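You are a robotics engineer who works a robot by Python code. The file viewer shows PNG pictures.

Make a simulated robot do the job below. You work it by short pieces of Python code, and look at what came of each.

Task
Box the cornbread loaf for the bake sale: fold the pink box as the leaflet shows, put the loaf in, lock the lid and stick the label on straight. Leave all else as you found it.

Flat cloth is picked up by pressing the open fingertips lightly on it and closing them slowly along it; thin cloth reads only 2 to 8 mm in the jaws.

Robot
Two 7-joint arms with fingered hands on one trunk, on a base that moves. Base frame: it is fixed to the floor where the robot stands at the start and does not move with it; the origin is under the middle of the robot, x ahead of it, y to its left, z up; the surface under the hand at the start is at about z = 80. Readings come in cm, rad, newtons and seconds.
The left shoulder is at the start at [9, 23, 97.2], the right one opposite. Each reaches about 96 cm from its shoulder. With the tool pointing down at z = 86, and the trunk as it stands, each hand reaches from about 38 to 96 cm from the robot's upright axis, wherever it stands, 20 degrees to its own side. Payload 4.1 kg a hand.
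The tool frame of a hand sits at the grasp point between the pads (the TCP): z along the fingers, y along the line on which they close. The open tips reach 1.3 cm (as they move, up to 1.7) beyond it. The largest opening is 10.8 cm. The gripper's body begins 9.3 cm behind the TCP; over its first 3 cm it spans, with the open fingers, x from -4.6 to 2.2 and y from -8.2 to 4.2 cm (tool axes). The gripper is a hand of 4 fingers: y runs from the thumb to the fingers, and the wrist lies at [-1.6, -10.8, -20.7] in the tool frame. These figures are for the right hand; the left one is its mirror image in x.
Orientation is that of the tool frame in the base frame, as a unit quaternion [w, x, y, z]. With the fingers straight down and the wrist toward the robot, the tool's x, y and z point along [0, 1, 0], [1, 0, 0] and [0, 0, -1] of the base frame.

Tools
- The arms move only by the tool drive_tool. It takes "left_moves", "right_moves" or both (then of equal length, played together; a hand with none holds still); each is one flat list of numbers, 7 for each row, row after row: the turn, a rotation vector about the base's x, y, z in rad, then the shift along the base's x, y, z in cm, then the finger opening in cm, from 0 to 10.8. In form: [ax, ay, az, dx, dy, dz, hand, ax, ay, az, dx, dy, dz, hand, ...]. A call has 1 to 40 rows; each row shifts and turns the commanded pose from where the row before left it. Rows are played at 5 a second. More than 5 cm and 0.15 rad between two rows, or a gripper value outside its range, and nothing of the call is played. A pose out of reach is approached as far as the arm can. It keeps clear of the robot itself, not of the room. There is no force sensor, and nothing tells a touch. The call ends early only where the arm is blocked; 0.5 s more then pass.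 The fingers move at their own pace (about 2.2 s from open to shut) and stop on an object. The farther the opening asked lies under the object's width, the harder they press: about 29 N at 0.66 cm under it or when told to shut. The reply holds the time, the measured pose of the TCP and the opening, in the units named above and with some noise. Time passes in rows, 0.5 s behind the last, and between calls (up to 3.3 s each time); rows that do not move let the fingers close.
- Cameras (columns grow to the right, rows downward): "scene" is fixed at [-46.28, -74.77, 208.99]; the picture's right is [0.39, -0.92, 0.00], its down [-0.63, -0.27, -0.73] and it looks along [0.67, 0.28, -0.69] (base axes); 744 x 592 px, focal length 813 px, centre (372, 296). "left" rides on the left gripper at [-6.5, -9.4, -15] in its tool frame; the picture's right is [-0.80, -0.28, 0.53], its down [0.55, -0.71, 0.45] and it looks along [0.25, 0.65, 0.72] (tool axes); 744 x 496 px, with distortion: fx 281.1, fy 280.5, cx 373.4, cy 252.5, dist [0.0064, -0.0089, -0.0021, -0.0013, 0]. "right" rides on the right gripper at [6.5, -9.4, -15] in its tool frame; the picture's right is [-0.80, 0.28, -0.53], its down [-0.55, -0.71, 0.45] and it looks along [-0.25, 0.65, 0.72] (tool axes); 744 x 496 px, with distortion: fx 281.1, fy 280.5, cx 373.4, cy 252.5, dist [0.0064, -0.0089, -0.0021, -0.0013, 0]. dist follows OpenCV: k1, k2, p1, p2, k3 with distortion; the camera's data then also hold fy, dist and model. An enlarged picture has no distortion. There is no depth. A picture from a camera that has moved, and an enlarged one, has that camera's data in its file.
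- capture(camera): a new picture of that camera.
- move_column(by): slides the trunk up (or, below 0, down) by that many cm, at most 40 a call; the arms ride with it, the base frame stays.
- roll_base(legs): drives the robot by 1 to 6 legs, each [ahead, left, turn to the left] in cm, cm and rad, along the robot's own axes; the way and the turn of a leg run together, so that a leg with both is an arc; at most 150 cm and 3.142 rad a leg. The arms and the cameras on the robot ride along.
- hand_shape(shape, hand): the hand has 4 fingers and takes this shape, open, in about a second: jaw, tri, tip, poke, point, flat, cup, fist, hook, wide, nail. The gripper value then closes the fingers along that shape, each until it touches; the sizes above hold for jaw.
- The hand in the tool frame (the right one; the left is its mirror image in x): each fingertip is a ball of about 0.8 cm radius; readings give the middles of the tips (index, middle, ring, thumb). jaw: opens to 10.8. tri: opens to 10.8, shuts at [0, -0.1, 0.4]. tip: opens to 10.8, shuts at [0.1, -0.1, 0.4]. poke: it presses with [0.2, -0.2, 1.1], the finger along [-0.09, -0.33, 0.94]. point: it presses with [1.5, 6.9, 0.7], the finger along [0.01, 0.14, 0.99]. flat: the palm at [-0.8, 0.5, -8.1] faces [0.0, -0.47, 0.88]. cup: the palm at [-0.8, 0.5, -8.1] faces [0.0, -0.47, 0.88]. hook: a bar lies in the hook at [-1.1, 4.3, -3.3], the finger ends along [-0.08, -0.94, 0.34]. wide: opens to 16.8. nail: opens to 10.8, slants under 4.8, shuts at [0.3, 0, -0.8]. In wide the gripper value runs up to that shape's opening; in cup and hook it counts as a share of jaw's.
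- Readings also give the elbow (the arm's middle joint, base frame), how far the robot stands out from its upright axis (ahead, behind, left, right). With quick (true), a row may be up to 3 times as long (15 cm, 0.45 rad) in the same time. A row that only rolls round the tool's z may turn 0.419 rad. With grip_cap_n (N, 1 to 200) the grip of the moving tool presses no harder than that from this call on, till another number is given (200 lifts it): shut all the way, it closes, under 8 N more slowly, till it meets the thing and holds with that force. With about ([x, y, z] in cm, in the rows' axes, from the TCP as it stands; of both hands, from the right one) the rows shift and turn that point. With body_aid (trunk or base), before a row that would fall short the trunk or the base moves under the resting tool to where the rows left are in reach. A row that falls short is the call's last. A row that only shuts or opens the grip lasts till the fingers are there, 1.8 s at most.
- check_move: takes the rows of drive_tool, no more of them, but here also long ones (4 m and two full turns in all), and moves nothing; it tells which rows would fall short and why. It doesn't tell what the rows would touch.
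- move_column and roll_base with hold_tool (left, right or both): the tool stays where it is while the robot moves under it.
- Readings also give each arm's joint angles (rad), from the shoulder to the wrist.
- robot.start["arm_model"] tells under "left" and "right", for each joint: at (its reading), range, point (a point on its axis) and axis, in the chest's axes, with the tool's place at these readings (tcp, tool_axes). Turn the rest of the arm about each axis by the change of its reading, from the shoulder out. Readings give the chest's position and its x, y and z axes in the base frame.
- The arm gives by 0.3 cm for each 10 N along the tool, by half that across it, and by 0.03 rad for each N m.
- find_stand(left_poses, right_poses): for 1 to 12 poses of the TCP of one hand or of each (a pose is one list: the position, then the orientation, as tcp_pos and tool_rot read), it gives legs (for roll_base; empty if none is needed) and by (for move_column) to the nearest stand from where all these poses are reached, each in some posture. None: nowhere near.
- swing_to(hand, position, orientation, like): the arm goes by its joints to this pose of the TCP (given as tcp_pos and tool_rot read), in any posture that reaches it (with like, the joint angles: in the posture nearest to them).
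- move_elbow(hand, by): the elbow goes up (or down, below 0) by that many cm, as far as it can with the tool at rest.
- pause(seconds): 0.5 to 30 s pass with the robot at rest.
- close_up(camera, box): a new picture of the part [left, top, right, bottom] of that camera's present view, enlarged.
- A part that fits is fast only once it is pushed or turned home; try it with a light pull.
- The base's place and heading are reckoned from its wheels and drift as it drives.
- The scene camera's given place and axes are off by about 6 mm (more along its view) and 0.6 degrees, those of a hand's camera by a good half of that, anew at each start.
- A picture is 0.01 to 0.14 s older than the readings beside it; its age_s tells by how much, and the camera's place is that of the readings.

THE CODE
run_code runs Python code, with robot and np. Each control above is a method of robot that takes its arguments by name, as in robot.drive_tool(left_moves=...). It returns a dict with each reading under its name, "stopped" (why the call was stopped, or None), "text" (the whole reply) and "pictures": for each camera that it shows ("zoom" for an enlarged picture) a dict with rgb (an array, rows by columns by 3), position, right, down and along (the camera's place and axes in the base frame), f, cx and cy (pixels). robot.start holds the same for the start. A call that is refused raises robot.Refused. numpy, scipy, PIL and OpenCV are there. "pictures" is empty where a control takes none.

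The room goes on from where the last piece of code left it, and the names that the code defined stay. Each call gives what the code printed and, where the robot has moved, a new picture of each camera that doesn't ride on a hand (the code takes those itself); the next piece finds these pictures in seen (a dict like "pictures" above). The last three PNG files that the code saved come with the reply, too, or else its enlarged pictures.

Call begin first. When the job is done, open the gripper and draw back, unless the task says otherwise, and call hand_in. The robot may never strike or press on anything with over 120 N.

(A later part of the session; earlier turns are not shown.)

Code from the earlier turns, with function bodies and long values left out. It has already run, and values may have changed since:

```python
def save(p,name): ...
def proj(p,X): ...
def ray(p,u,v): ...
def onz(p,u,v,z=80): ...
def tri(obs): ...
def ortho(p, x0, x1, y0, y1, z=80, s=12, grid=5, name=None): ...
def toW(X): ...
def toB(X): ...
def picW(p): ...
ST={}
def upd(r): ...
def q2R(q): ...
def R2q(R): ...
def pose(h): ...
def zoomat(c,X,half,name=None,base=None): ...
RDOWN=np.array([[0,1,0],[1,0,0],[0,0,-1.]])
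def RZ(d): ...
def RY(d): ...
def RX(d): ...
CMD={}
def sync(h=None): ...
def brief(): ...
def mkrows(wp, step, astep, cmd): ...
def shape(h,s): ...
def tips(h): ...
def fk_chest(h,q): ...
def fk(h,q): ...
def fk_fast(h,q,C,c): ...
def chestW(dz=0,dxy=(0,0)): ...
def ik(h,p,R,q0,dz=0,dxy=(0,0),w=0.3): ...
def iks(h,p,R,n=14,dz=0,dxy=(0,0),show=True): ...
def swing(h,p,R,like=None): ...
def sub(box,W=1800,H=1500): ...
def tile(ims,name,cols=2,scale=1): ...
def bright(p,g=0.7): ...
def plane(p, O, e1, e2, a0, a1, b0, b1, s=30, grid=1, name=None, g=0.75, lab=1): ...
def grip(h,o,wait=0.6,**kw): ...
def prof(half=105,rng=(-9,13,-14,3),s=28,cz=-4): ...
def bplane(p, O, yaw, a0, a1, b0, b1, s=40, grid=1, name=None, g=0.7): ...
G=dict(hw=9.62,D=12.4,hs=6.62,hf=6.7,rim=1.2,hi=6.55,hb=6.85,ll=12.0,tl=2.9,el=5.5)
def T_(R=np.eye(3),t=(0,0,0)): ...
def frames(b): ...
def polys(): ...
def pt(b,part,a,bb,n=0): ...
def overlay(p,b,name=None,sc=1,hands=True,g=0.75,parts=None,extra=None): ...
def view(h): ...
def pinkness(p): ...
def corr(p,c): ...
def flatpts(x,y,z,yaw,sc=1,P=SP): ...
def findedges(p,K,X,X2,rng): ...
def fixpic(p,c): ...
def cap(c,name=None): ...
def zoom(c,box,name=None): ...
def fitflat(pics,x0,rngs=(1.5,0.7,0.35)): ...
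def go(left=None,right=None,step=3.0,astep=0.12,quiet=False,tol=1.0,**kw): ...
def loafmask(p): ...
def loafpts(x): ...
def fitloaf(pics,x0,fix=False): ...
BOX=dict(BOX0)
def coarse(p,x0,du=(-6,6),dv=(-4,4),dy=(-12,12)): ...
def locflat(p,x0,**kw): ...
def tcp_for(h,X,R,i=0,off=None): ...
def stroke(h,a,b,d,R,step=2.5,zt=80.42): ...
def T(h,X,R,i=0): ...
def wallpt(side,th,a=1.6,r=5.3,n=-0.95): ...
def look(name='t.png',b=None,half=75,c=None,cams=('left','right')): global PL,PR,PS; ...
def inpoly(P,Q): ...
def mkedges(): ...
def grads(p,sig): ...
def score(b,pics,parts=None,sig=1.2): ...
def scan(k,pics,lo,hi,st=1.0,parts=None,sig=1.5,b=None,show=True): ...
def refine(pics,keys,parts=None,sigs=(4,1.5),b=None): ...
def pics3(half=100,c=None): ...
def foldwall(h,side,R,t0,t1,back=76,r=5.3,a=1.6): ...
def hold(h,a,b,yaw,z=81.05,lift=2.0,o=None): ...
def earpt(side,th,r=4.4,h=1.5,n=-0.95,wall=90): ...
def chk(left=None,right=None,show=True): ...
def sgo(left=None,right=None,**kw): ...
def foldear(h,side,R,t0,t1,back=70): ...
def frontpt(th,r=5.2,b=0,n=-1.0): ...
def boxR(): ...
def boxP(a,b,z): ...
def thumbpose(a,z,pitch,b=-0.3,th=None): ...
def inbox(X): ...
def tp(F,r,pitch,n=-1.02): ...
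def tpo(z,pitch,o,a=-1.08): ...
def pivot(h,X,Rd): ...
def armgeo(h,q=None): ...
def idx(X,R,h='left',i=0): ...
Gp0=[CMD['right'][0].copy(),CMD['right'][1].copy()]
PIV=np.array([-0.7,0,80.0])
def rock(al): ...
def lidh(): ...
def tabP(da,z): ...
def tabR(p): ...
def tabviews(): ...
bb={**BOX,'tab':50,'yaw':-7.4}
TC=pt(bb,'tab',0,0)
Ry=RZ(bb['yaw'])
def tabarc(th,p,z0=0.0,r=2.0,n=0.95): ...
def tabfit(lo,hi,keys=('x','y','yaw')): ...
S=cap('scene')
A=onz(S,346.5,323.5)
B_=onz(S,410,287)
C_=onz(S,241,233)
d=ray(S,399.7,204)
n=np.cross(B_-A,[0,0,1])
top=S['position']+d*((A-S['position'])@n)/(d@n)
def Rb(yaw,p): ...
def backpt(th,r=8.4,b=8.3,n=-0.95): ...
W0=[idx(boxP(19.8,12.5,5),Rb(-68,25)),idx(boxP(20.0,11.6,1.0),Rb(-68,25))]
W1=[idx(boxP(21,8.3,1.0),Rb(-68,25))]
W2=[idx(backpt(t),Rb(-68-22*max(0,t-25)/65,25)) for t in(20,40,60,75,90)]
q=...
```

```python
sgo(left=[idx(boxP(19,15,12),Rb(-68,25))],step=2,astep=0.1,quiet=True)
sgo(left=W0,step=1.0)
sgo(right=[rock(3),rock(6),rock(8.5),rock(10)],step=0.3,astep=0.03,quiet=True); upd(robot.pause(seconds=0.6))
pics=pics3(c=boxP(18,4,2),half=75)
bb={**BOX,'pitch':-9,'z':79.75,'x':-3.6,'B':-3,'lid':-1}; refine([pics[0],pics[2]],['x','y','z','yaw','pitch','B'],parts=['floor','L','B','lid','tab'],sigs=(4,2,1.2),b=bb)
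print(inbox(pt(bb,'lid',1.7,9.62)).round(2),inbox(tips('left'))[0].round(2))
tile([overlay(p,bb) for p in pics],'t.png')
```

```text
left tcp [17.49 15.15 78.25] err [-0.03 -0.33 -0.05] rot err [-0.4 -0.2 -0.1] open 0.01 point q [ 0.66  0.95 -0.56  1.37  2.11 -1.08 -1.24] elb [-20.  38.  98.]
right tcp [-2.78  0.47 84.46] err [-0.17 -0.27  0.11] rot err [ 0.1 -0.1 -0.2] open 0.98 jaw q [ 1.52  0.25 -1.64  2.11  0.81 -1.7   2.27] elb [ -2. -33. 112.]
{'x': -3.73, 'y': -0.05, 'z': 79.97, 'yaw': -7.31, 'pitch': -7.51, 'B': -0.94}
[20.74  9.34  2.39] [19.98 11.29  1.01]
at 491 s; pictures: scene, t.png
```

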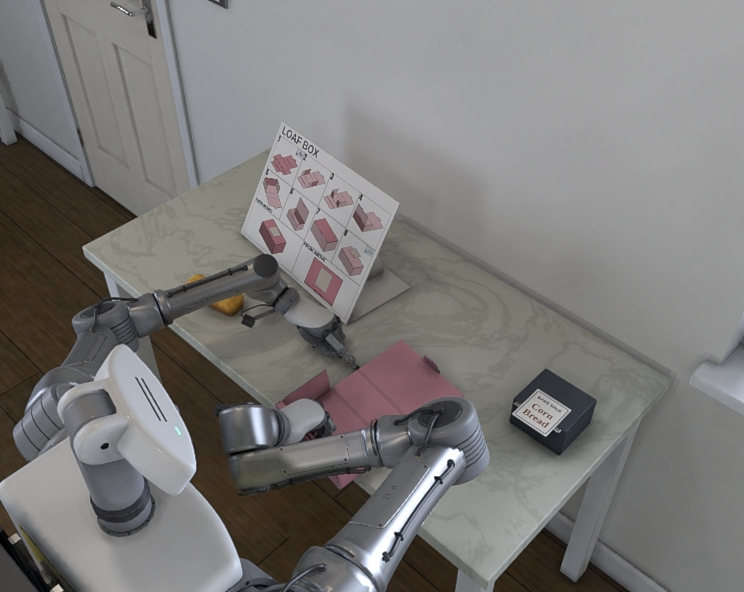

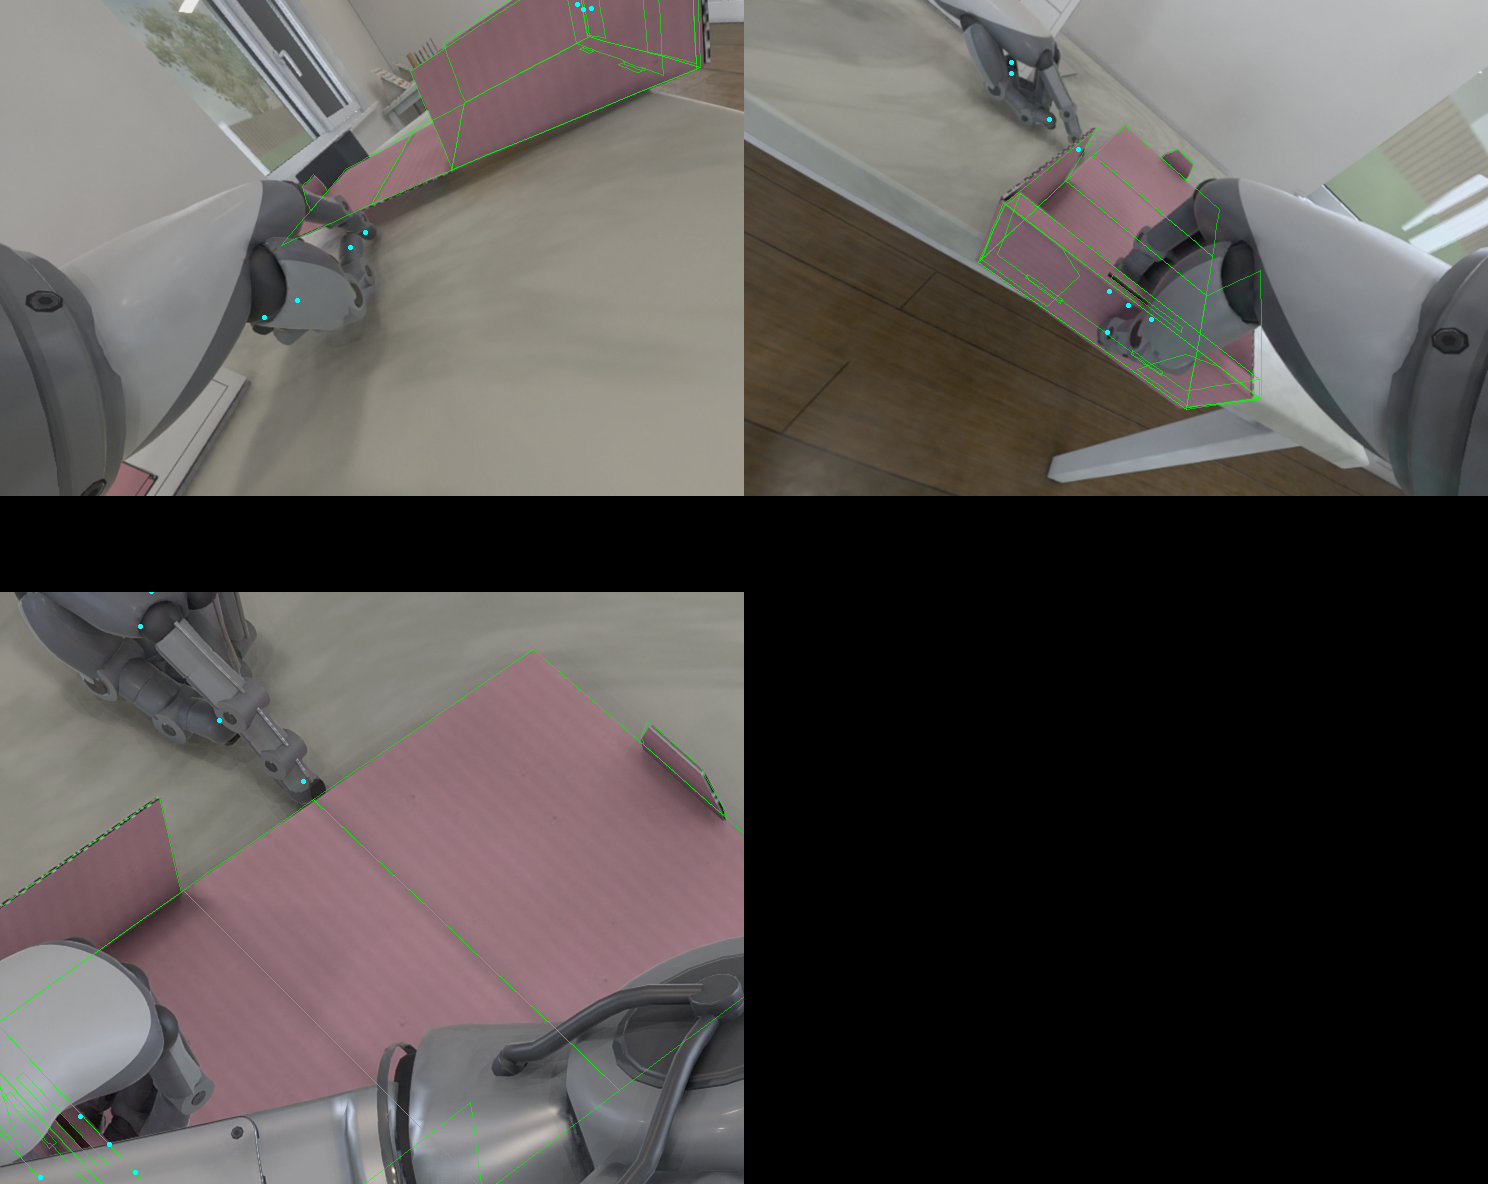

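```python
sgo(left=[idx(boxP(20.8,8.4,1.0),Rb(-68,25))],step=0.4,quiet=True)
p1=overlay(zoomat('scene',boxP(20,8,2),35,base=S),None,hands=False)
sgo(left=[idx(boxP(20.8,8.4,1.3),Rb(-68,27)),idx(boxP(20.8,8.4,1.7),Rb(-68,29)),idx(boxP(20.7,8.4,2.1),Rb(-68,31))],right=[rock(6.5),rock(3),rock(0)],step=0.3,astep=0.03,quiet=True); upd(robot.pause(seconds=0.5))
pics=pics3(c=boxP(18,4,2),half=75)
bb={**BOX,'B':22}; scan('B',[pics[0],pics[2]],5,40,b=bb); refine([pics[0],pics[2]],['x','y','yaw','pitch','B','lid'],parts=['floor','L','B','lid','tab'],sigs=(3,1.2),b=bb)
tile([overlay(p,bb) for p in pics]+[p1],'t.png')
```

```text
B 23.0 peak/median 1.10
{'x': -2.94, 'y': 0.2, 'yaw': -7.73, 'pitch': -1.96, 'B': 23.58, 'lid': -6.02}
at 496 s; pictures: scene, t.png
```

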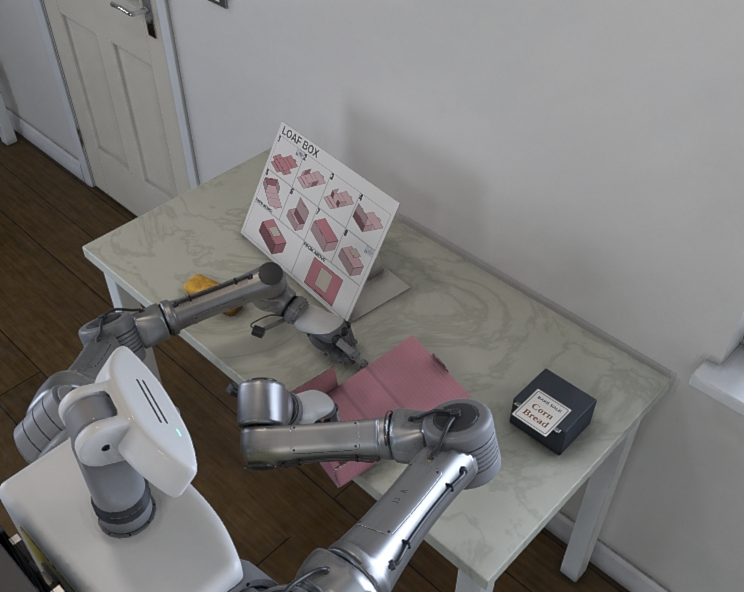

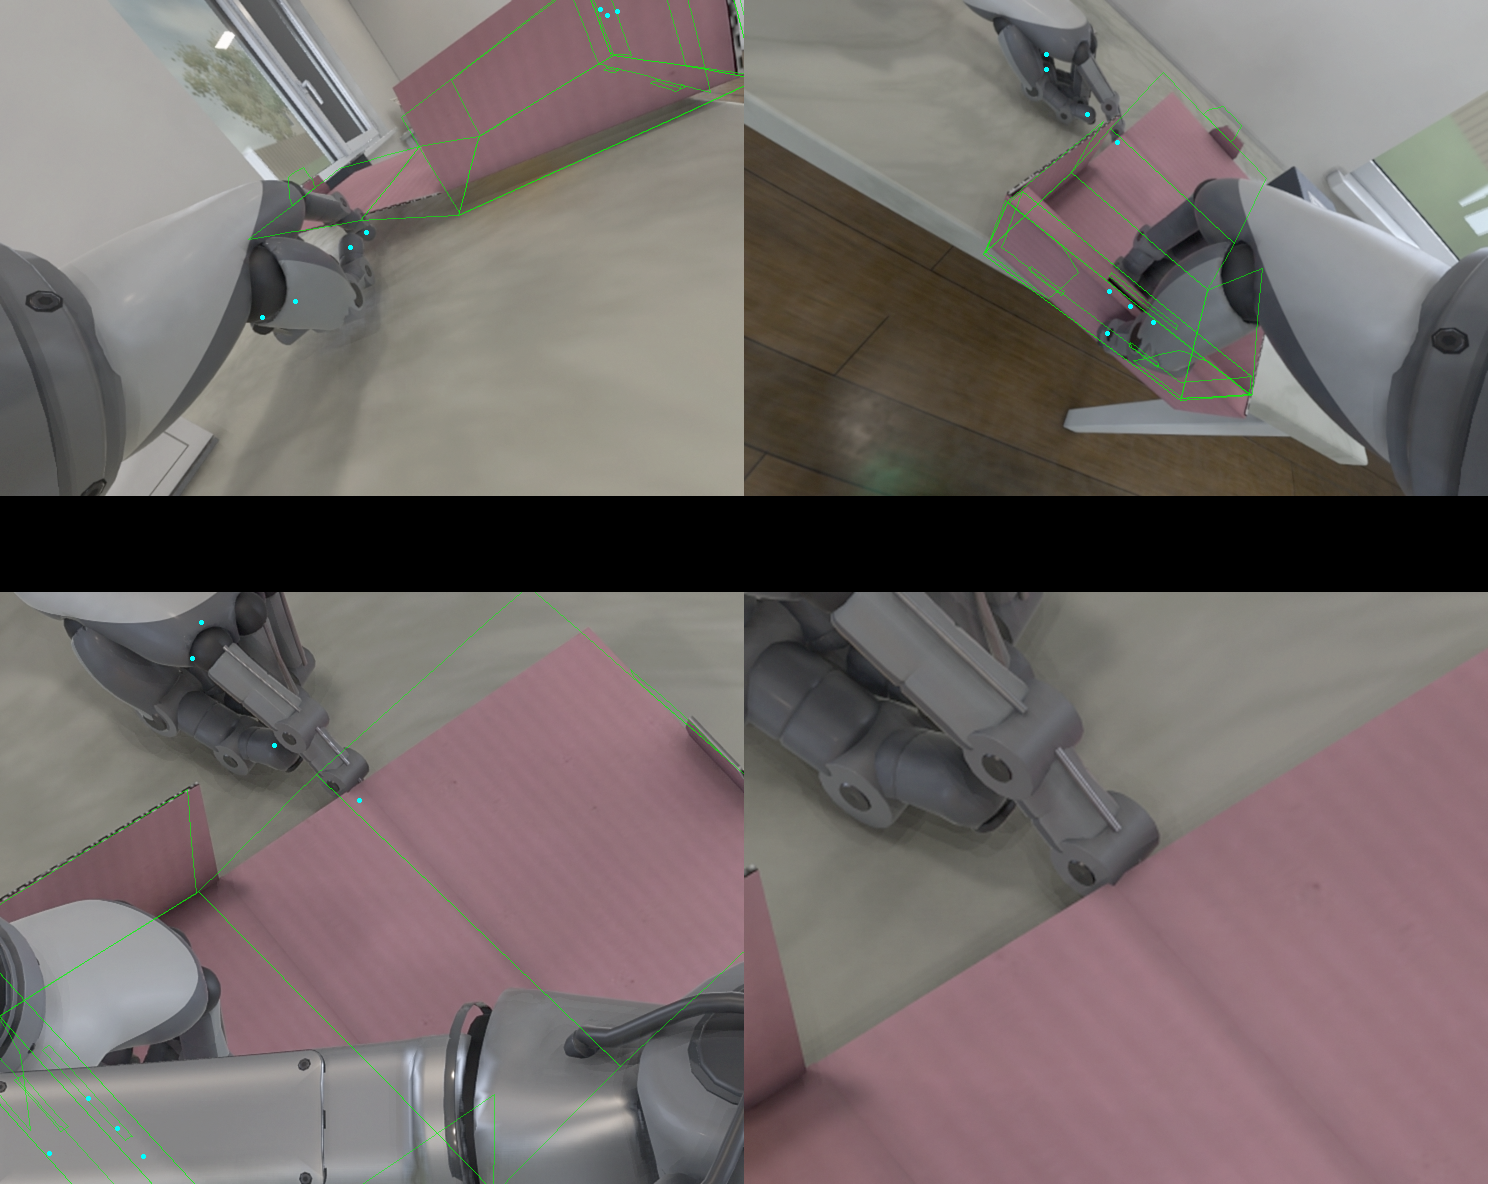

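```python
import inspect
print(BOX)
print(brief())
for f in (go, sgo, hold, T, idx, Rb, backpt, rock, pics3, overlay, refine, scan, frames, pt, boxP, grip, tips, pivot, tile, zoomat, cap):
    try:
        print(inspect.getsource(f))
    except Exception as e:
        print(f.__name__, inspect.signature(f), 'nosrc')
P=pics3(16,boxP(8,0,3))
tile(P,'t.png') if False else None
print(type(P),len(P))
```

```text
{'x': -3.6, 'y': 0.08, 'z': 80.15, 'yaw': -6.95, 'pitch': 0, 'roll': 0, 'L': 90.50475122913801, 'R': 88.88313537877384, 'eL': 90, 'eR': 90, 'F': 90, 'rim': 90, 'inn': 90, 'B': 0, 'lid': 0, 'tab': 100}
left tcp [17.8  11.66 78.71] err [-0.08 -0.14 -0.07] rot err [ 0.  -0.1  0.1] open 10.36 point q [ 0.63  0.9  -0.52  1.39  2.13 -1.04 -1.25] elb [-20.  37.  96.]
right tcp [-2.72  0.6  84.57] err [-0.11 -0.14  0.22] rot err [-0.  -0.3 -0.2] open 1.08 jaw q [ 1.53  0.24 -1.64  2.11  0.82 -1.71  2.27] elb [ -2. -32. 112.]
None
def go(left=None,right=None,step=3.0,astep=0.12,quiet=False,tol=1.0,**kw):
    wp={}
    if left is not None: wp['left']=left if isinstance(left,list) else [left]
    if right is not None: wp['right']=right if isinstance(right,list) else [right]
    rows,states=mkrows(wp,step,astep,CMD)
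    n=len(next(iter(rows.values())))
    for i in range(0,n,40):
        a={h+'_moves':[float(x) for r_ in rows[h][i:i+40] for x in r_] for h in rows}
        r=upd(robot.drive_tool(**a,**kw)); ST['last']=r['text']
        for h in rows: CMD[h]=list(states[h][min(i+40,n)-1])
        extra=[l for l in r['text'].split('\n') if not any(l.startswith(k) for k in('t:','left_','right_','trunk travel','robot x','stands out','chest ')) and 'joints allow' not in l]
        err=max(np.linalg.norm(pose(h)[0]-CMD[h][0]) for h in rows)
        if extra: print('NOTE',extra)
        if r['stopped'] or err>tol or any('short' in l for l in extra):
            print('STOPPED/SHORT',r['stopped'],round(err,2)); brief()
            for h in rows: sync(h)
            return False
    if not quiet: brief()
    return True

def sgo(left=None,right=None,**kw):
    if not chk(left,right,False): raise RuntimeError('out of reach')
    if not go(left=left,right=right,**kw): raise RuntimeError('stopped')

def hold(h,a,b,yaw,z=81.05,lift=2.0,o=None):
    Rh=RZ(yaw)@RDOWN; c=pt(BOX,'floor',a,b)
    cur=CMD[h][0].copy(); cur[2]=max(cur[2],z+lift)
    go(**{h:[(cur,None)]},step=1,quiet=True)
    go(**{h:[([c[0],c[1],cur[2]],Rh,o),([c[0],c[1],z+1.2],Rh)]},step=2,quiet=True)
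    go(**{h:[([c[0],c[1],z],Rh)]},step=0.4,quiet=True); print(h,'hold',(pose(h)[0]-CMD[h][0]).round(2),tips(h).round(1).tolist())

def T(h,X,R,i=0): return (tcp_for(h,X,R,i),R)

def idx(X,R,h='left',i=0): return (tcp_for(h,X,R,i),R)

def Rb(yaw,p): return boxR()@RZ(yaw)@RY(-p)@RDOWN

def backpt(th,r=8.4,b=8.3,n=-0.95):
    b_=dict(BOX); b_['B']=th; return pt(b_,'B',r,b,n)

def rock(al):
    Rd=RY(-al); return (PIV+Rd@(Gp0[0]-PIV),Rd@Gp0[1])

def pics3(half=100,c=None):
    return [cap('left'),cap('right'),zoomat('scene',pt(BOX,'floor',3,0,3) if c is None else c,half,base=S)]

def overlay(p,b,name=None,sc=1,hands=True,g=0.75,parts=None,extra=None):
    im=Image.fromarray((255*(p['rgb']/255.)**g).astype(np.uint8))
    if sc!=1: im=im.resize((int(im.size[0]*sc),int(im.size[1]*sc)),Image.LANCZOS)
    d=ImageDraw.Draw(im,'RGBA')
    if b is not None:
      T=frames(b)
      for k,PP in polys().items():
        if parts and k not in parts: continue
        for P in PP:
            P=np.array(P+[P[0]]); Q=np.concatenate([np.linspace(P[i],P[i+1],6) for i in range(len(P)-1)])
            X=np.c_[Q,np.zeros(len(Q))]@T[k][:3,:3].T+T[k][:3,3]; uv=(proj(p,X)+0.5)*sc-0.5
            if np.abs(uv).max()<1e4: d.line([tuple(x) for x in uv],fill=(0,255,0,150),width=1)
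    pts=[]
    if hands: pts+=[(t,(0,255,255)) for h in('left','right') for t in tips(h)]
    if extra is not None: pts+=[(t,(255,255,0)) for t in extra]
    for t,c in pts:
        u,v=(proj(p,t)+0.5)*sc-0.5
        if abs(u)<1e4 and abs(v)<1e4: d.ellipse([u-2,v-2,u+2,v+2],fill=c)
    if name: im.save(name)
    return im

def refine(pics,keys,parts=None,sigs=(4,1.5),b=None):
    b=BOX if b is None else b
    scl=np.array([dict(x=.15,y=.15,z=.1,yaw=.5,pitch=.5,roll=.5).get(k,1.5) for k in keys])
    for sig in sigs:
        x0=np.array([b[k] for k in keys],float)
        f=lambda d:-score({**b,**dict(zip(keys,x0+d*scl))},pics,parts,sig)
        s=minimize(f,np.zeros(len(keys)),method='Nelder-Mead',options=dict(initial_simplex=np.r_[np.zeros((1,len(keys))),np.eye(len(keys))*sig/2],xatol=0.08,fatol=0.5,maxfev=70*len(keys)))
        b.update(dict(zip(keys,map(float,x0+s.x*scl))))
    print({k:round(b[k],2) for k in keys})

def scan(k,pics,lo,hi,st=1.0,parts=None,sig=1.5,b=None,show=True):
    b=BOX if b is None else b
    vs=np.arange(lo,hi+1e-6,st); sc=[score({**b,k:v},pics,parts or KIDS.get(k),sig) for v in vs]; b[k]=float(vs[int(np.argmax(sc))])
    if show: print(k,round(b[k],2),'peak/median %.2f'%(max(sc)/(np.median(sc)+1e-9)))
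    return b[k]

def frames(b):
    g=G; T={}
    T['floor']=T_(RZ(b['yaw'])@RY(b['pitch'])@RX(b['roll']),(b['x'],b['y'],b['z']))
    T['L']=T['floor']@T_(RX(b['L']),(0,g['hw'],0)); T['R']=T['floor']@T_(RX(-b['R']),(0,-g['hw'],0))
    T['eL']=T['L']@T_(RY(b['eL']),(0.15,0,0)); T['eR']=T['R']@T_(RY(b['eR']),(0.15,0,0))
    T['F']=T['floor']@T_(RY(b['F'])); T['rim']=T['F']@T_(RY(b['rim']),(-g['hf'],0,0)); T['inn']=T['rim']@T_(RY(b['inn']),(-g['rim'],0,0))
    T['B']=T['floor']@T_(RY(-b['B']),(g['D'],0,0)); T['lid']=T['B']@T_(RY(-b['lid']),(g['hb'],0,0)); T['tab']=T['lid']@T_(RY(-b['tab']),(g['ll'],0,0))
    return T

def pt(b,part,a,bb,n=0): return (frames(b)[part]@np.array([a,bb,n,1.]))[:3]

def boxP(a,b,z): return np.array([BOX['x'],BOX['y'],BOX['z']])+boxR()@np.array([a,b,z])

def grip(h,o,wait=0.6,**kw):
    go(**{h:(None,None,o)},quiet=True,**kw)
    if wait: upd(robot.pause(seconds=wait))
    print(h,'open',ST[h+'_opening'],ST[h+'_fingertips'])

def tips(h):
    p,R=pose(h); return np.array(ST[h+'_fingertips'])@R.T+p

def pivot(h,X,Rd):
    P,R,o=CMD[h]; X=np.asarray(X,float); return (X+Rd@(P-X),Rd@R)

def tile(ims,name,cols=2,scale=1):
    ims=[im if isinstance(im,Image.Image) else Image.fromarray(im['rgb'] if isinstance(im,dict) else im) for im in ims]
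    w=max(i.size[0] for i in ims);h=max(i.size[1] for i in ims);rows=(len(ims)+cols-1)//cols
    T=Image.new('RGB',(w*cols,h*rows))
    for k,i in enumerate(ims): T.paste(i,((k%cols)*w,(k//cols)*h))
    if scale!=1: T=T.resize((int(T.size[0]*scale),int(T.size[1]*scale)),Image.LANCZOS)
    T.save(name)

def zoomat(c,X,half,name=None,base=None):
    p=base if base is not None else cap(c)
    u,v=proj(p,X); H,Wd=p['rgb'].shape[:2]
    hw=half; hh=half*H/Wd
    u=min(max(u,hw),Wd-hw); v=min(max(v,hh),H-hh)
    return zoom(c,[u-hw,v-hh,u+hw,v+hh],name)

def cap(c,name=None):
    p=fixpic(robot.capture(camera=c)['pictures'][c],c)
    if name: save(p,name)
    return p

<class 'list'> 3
at 496 s; pictures: 842_zoom.png
```

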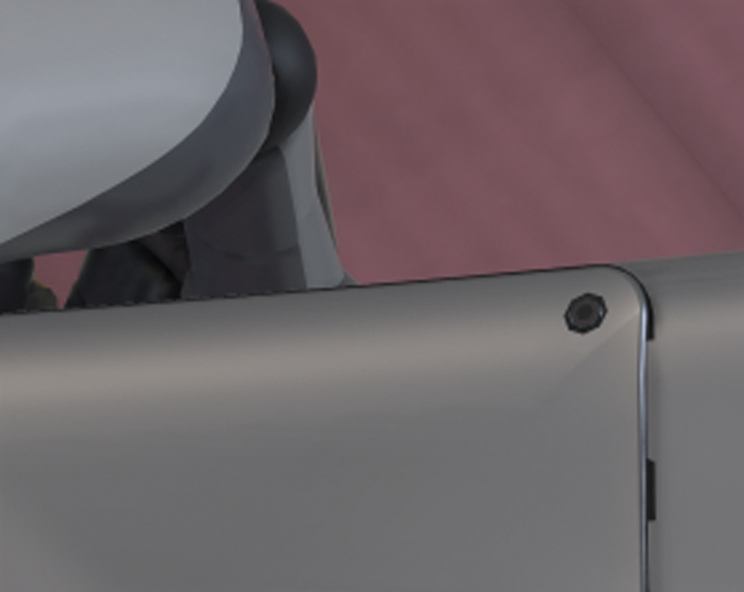

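```python
P=pics3(110,boxP(10,0,3))
full=cap('scene')
tile([overlay(p,BOX) for p in P]+[full],'t.png')
print(tips('left').round(2), tips('right').round(2))
print([inbox(t).round(2) for t in tips('left')],[inbox(t).round(2) for t in tips('right')])
```

```text
[[17.83  5.77 82.18]
 [17.8  15.64 83.57]
 [19.25 16.55 83.98]
 [17.04  9.97 82.96]] [[-1.53  1.47 84.25]
 [-1.71 -0.36 84.24]
 [-2.12 -2.22 84.63]
 [-4.31  0.62 84.25]]
[array([20.58,  8.24,  2.03]), array([19.36, 18.03,  3.42]), array([20.69, 19.12,  3.83]), array([19.3 , 12.31,  2.81])] [array([1.89, 1.63, 4.1 ]), array([ 1.93, -0.21,  4.09]), array([ 1.75, -2.1 ,  4.48]), array([-0.77,  0.45,  4.1 ])]
at 496 s; pictures: t.png
```

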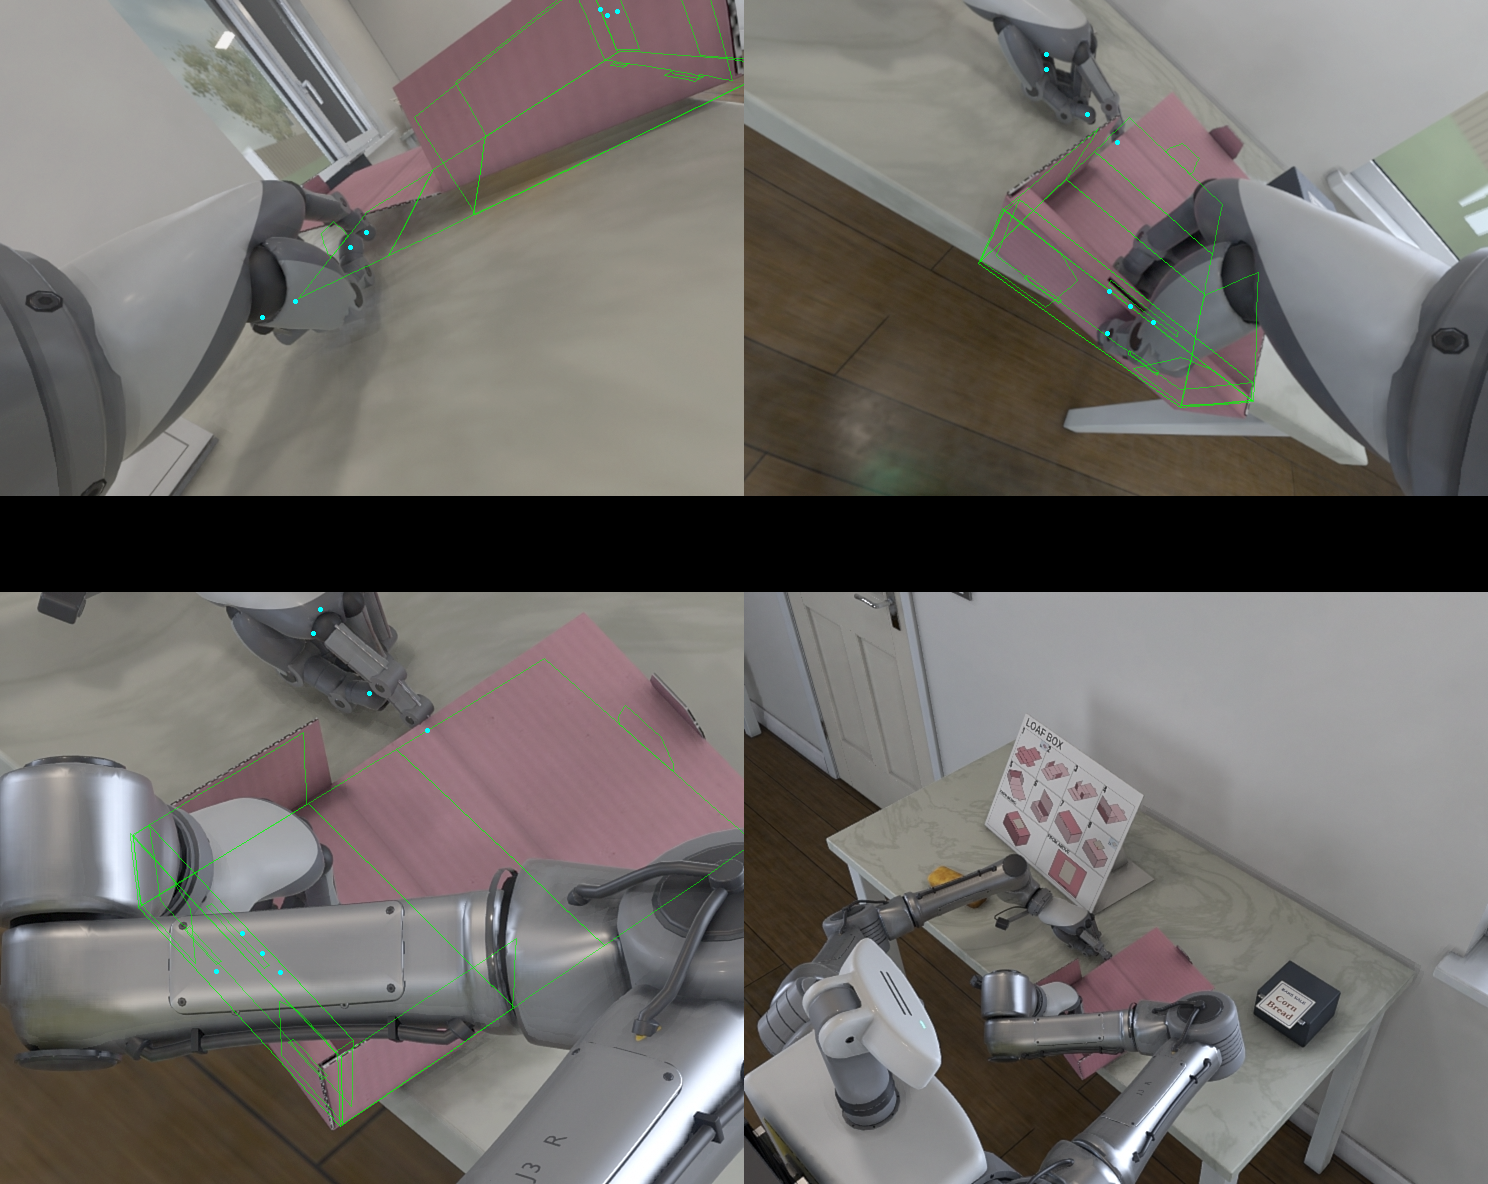

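```python
from scipy.optimize import least_squares
print(G); 
for k,v in polys().items(): print(k,[np.round(x,2).tolist() for x in v])
def fitpts(obs,keys,b=None,prior=None):
    b=dict(BOX if b is None else b)
    x0=np.array([b[k] for k in keys],float)
    def res(x):
        bb_={**b,**dict(zip(keys,x))}; r=[]
        for p,part,a_,b_,uv in obs:
            X=pt(bb_,part,a_,b_); d=np.linalg.norm(X-p['position'])
            e=(proj(p,X)-np.array(uv)); r+=list(e*d/p['f'])
        if prior: r+=[(bb_[k]-v)*w for k,(v,w) in prior.items()]
        return np.array(r)
    s=least_squares(res,x0); b.update(dict(zip(keys,map(float,s.x))))
    print({k:round(b[k],2) for k in keys},'res',s.fun.round(2))
    return b
```

```text
{'hw': 9.62, 'D': 12.4, 'hs': 6.62, 'hf': 6.7, 'rim': 1.2, 'hi': 6.55, 'hb': 6.85, 'll': 12.0, 'tl': 2.9, 'el': 5.5}
floor [[[0.0, -9.62], [0.0, 9.62], [12.4, 9.62], [12.4, -9.62]], [[1.1, 3.45], [1.1, 6.6], [1.45, 6.6], [1.45, 3.45]], [[1.1, -3.45], [1.1, -6.6], [1.45, -6.6], [1.45, -3.45]]]
L [[[0.15, 0.0], [0.15, 6.62], [12.28, 6.62], [12.28, 0.0]]]
R [[[0.15, 0.0], [0.15, -6.62], [12.28, -6.62], [12.28, 0.0]]]
eL [[[0.0, 0.25], [0.0, 6.47], [-3.7, 6.47], [-5.5, 5.4], [-5.5, 0.25]]]
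eR [[[0.0, -0.25], [0.0, -6.47], [-3.7, -6.47], [-5.5, -5.4], [-5.5, -0.25]]]
F [[[0.0, -9.62], [0.0, 9.62], [-6.7, 9.62], [-6.7, -9.62]]]
rim [[[0.0, -9.42], [0.0, 9.42], [-1.2, 9.42], [-1.2, -9.42]], [[-0.35, -2.68], [-0.35, 2.68], [-0.68, 2.68], [-0.68, -2.68]]]
inn [[[0.0, 9.42], [-6.55, 9.1], [-6.55, 6.55], [-6.75, 6.35], [-6.75, 3.7], [-6.55, 3.5], [-6.55, -3.5], [-6.75, -3.7], [-6.75, -6.35], [-6.55, -6.55], [-6.55, -9.1], [0.0, -9.42]]]
B [[[0.0, -9.62], [0.0, 9.62], [6.85, 9.62], [6.85, -9.62]]]
lid [[[0.0, -9.62], [0.0, 9.62], [12.0, 9.62], [12.0, -9.62]]]
tab [[[0.0, 2.5], [0.8, 2.5], [2.9, 1.6], [2.9, -1.6], [0.8, -2.5], [0.0, -2.5]]]
at 496 s; pictures: none, as the robot has not moved
```

```python
obs=[(P[2],'lid',12,9.62,(583,20)),(P[2],'L',12.28,6.62,(318,127)),(P[2],'floor',0,-9.62,(334,537)),
 (P[1],'lid',12,9.62,(426,95)),(P[1],'L',0.15,6.62,(263,195)),(P[0],'L',12.28,6.62,(394,88)),(P[0],'L',12.28,0,(443,193))]
bb=fitpts(obs,['x','y','z','yaw','pitch','roll'])
refine(P,['x','y','z','yaw','pitch','roll','B'],b=bb,sigs=(3,1.5))
tile([overlay(p,bb) for p in P],'t.png')
for a_,b_ in((0,9.62),(0,-9.62),(3,9.62),(3,-9.62),(12.4,9.62),(12.4,-9.62),(31,9.62),(31,-9.62)): print(a_,b_,pt(bb,'floor',a_,b_).round(2))
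Tf=np.linalg.inv(frames(bb)['floor'])
for h in('left','right'): print([(Tf@np.r_[t,1])[:3].round(2) for t in tips(h)])
```

```text
{'x': -2.66, 'y': 0.59, 'z': 79.59, 'yaw': -12.56, 'pitch': -10.15, 'roll': 3.12} res [ 0.18  0.07 -0.16 -0.18 -0.01  0.01 -0.15  0.09 -0.08  0.35 -0.07 -0.16
 -0.36  0.05]
{'x': -3.03, 'y': 0.44, 'z': 79.98, 'yaw': -12.46, 'pitch': -8.94, 'roll': 2.01, 'B': 3.73}
0 9.62 [-1.    9.84 80.31]
0 -9.62 [-5.05 -8.95 79.65]
3 9.62 [ 1.89  9.2  80.78]
3 -9.62 [-2.15 -9.59 80.11]
12.4 9.62 [10.96  7.2  82.24]
12.4 -9.62 [  6.91 -11.6   81.57]
31 9.62 [28.9   3.24 85.13]
31 -9.62 [ 24.85 -15.56  84.46]
[array([19.32,  9.66, -1.15]), array([17.41, 19.35,  0.21]), array([18.68, 20.56,  0.39]), array([17.79, 13.63, -0.27])]
[array([1.89, 1.46, 3.98]), array([ 2.11, -0.36,  3.99]), array([ 2.17, -2.25,  4.44]), array([-0.61,  0.05,  4.42])]
at 496 s; pictures: t.png
```

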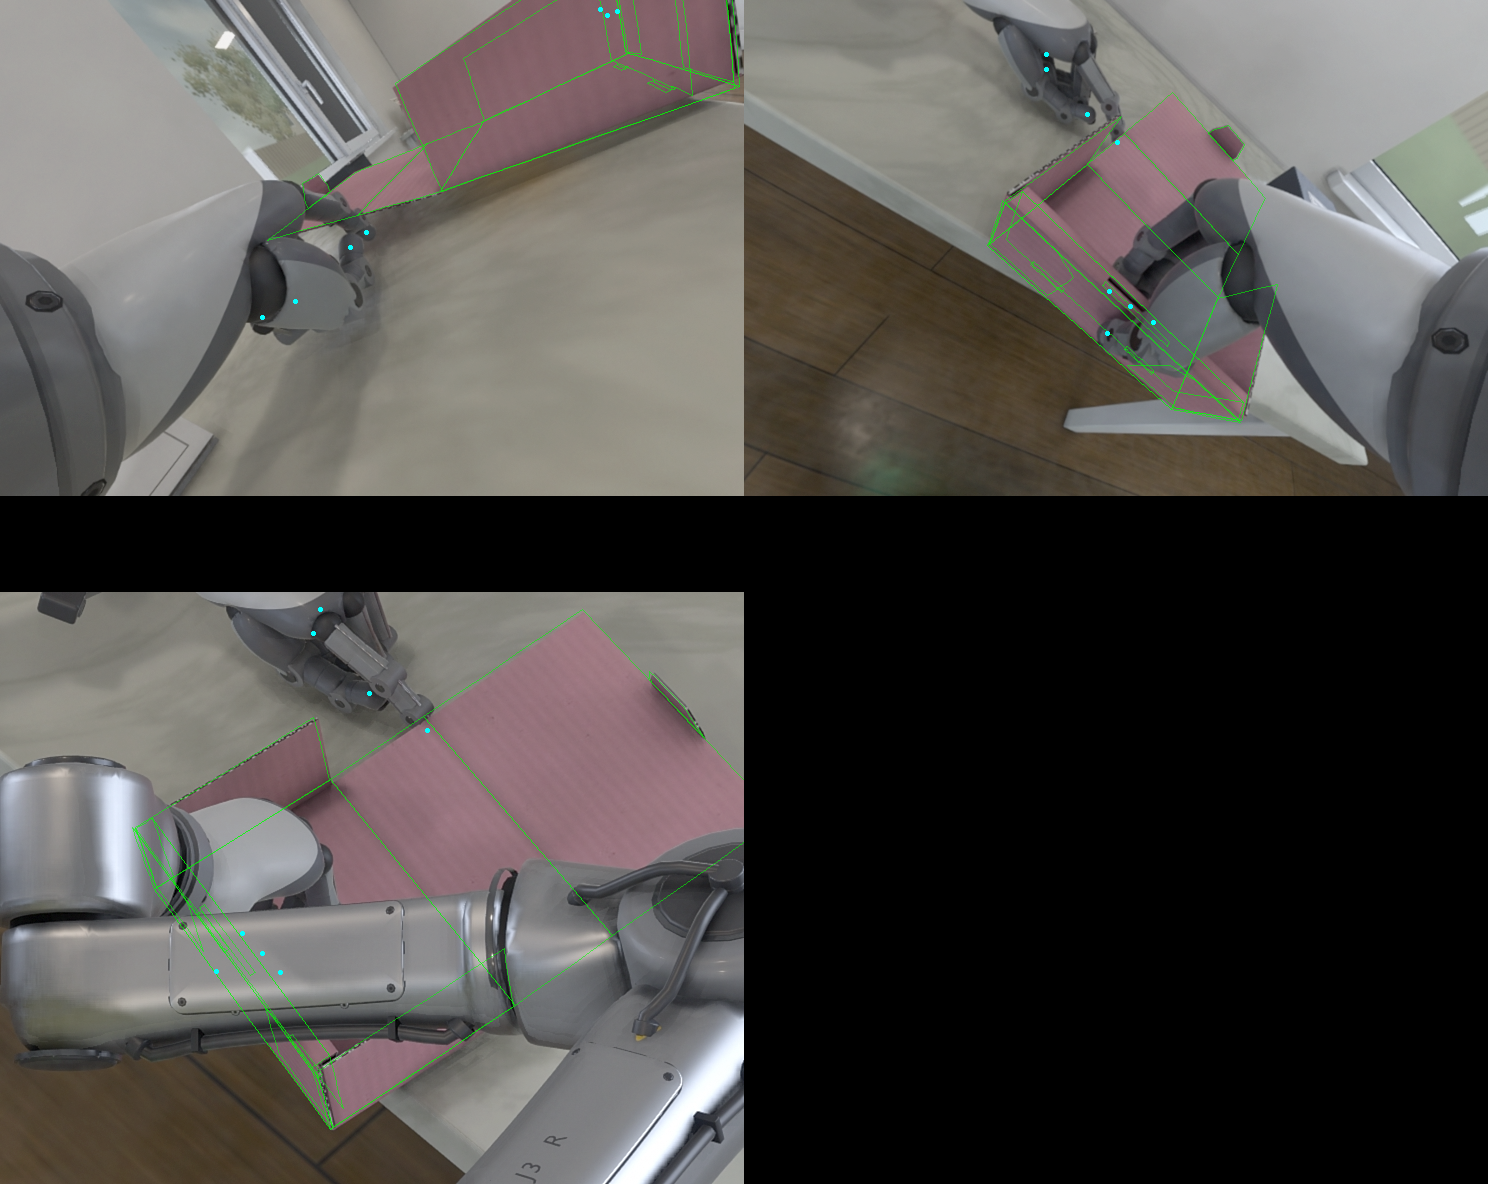

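```python
print(PIV,Gp0[0],CMD['right'][0],np.round(Gp0[1],2))
def Rside(yaw,tilt):
    # left hand from the left: z along -b (turned by yaw), tilted down; y along +a
    R0=np.array([[0,0,-1],[1,0,0],[0,-1,0]],float).T
    return RZ(yaw)@RX(tilt)@R0
Rs=Rside(-10,30); print(Rs.round(2))
print(ST['left_fingertips'])
```

```text
[-0.7  0.  80. ] [-2.61195289  0.74048672 84.35      ] [-2.61195289  0.74048672 84.35      ] [[ 0.03  1.    0.  ]
 [ 1.   -0.03  0.  ]
 [ 0.    0.   -1.  ]]
[[ 0.09  0.98 -0.15]
 [ 0.49 -0.17 -0.85]
 [-0.87  0.   -0.5 ]]
[[-1.5, 6.67, -0.04], [1.05, -0.79, -6.14], [2.69, -1.01, -6.75], [-1.16, 3.42, -2.9]]
at 496 s; pictures: none, as the robot has not moved
```

```python
Rs=Rside(-12,30)
t0=tips('left')[0]
X1=t0+np.array([1.0,4.5,1.5]); X2=np.array([18.5,11.0,84.0])
wl=[idx(X1,CMD['left'][1]), idx(X2+[0,0,1.5],Rs), idx(X2,Rs)]
print(chk(left=wl))
q,e,mg,pts=ik('left',wl[-1][0],Rs,np.array(ST['left_joint angles'])); print(q.round(2),e,mg,{k:v.round(1) for k,v in armgeo('left',q).items()})
print(chk(right=[rock(8),rock(16)]))
```

```text
['every row is in reach']
True
[ 0.3   0.8  -0.12  1.73  1.69 -1.03  0.35] 0.0010365194768163118 0.783858579218522 {'wrist': array([ 5.4, 33.7, 91.6]), 'fore': array([ 2.8, 29.9, 96.3]), 'cap': array([ 1.2, 27.6, 99.1]), 'top': array([ 7.3, 36.3, 88.4]), 'j5': array([-17.7,  36.1,  89.6]), 'elbow': array([-28.7,  37. ,  88.5])}
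['every row is in reach']
True
at 496 s; pictures: scene
```

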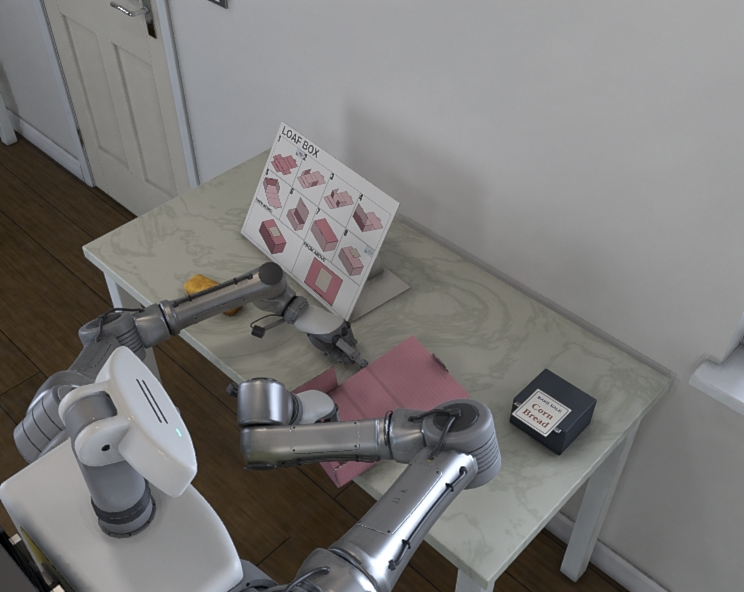

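```python
Rs=Rside(-12,33)
sgo(right=[rock(6),rock(12),rock(18)],step=1,astep=0.06)
wl=[idx(X1,CMD['left'][1]), idx(X2+[0,0,2],Rs), idx(X2+[0,0,0.5],Rs)]
sgo(left=wl,step=2.5,astep=0.1)
P=pics3(110,boxP(10,0,3))
tile([overlay(p,bb) for p in P],'t.png')
```

```text
left tcp [17.78 11.64 78.73] err [-0.09 -0.16 -0.05] rot err [-0.1 -0.1  0.1] open 10.36 point q [ 0.63  0.9  -0.52  1.39  2.13 -1.04 -1.25] elb [-20.  37.  96.]
right tcp [-3.95  0.57 83.7 ] err [-0.08 -0.17  0.15] rot err [ 0.3 -0.   0.3] open 1.13 jaw q [ 1.54  0.12 -1.82  2.15  0.57 -1.93  2.46] elb [ -3. -28. 111.]
left tcp [12.1  12.97 82.96] err [ 0.11 -0.15 -0.23] rot err [-0.1 -0.2  0.2] open 10.36 point q [ 0.62  1.24 -0.83  1.74  2.28 -0.52  0.08] elb [-25.  44. 105.]
right tcp [-3.96  0.55 83.66] err [-0.1  -0.19  0.11] rot err [0.1 0.1 0.1] open 1.19 jaw q [ 1.54  0.12 -1.83  2.15  0.56 -1.93  2.46] elb [ -3. -28. 111.]
at 502 s; pictures: scene, t.png
```

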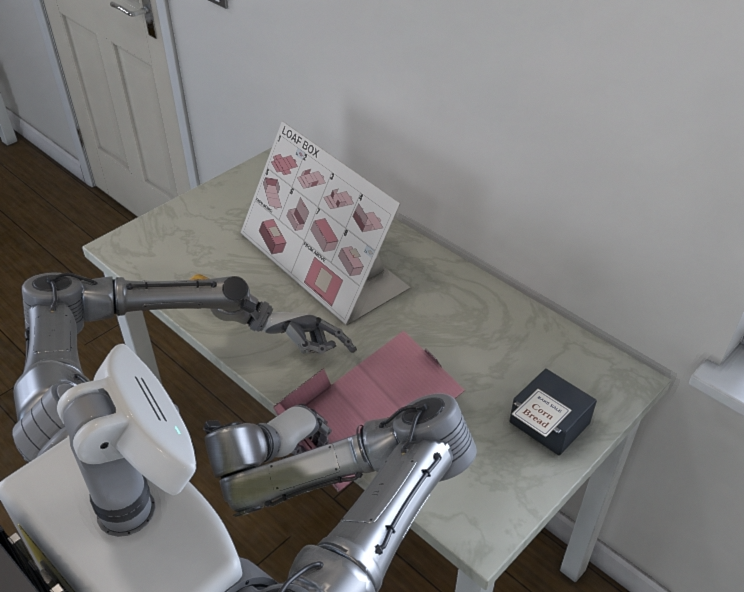

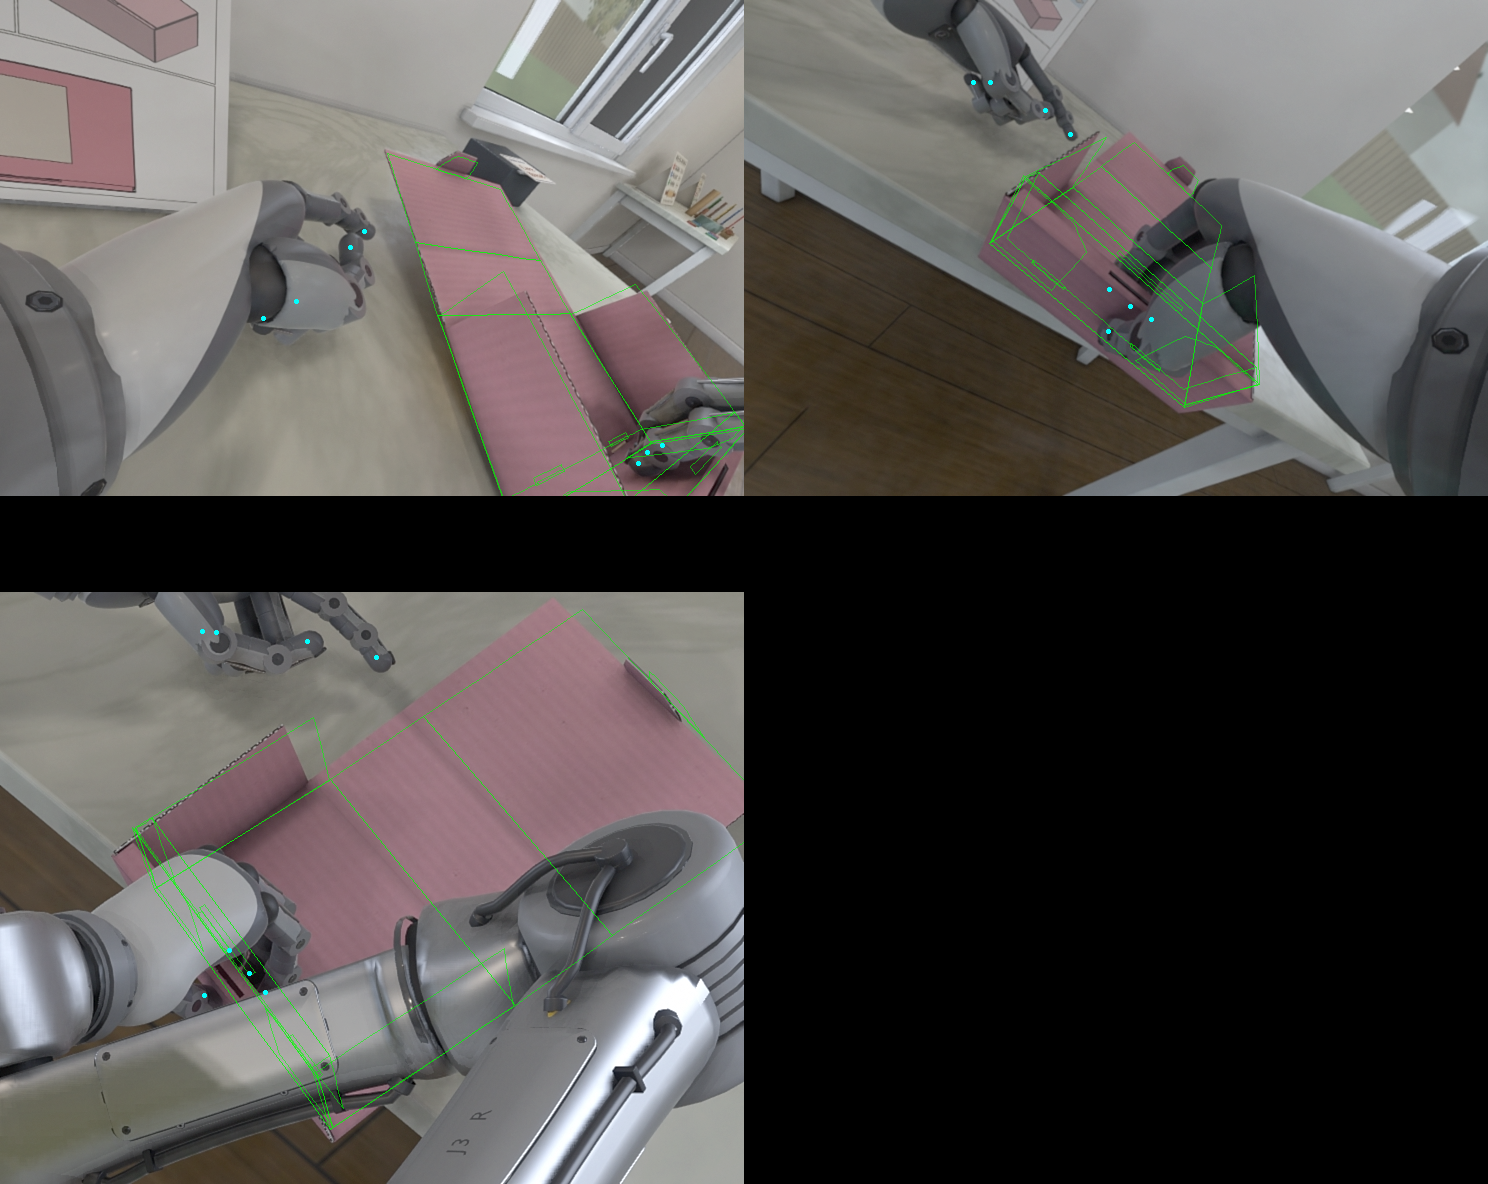

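```python
obs=[(P[2],'lid',12,9.62,(555,7)),(P[2],'L',12.28,6.62,(284,135)),(P[2],'floor',0,-9.62,(333,548)),(P[2],'L',0.15,6.62,(114,261)),
 (P[1],'lid',12,9.62,(387,133)),(P[1],'L',0.15,6.62,(260,195)),(P[1],'floor',0,9.62,(236,257)),(P[0],'L',12.28,6.62,(528,292)),(P[0],'L',12.28,0,(445,322)),(P[0],'lid',12,9.62,(385,150)),(P[0],'R',12.28,-6.62,(648,291))]
bb=fitpts(obs,['x','y','z','yaw','pitch','roll','B'],b=bb)
tile([overlay(p,bb) for p in P],'t.png')
for a_,b_ in((0,9.62),(0,-9.62),(3,9.62),(3,-9.62),(12.4,9.62),(12.4,-9.62),(19,9.62),(21,9.62),(31,9.62),(31,-9.62)): print(a_,b_,pt(bb,'floor',a_,b_).round(2))
Tf=np.linalg.inv(frames(bb)['floor'])
for h in('left','right'): print([(Tf@np.r_[t,1])[:3].round(2) for t in tips(h)]); print(tips(h).round(1))
```

```text
{'x': -3.41, 'y': 0.43, 'z': 79.12, 'yaw': -10.3, 'pitch': -16.08, 'roll': 2.57, 'B': -3.12} res [ 0.12 -0.13 -0.04 -0.2  -0.03 -0.02  0.01  0.01 -0.07  0.08  0.09  0.2
 -0.05 -0.08 -0.06 -0.06  0.1   0.23  0.03 -0.04  0.01  0.02]
0 9.62 [-1.81  9.9  79.53]
0 -9.62 [-5.02 -9.05 78.7 ]
3 9.62 [ 1.02  9.39 80.36]
3 -9.62 [-2.18 -9.57 79.53]
12.4 9.62 [ 9.91  7.77 82.97]
12.4 -9.62 [  6.71 -11.18  82.14]
19 9.62 [16.15  6.64 84.79]
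21 9.62 [18.04  6.29 85.35]
31 9.62 [27.49  4.58 88.12]
31 -9.62 [ 24.29 -14.38  87.29]
[array([20.46, 14.19, -1.15]), array([13.64, 20.96,  1.69]), array([13.18, 22.32,  0.67]), array([17.61, 16.89,  0.83])]
[[18.6 10.9 84.3]
 [12.5 18.7 85.4]
 [12.6 20.2 84.4]
 [15.8 14.  85.5]]
[array([1.86, 1.35, 4.14]), array([ 1.94, -0.59,  4.13]), array([ 1.93, -2.28,  4.45]), array([-0.76,  0.04,  4.24])]
[[-2.6  1.5 83.7]
 [-2.8 -0.5 83.6]
 [-3.2 -2.1 83.8]
 [-5.3  0.6 83. ]]
at 502 s; pictures: t.png
```

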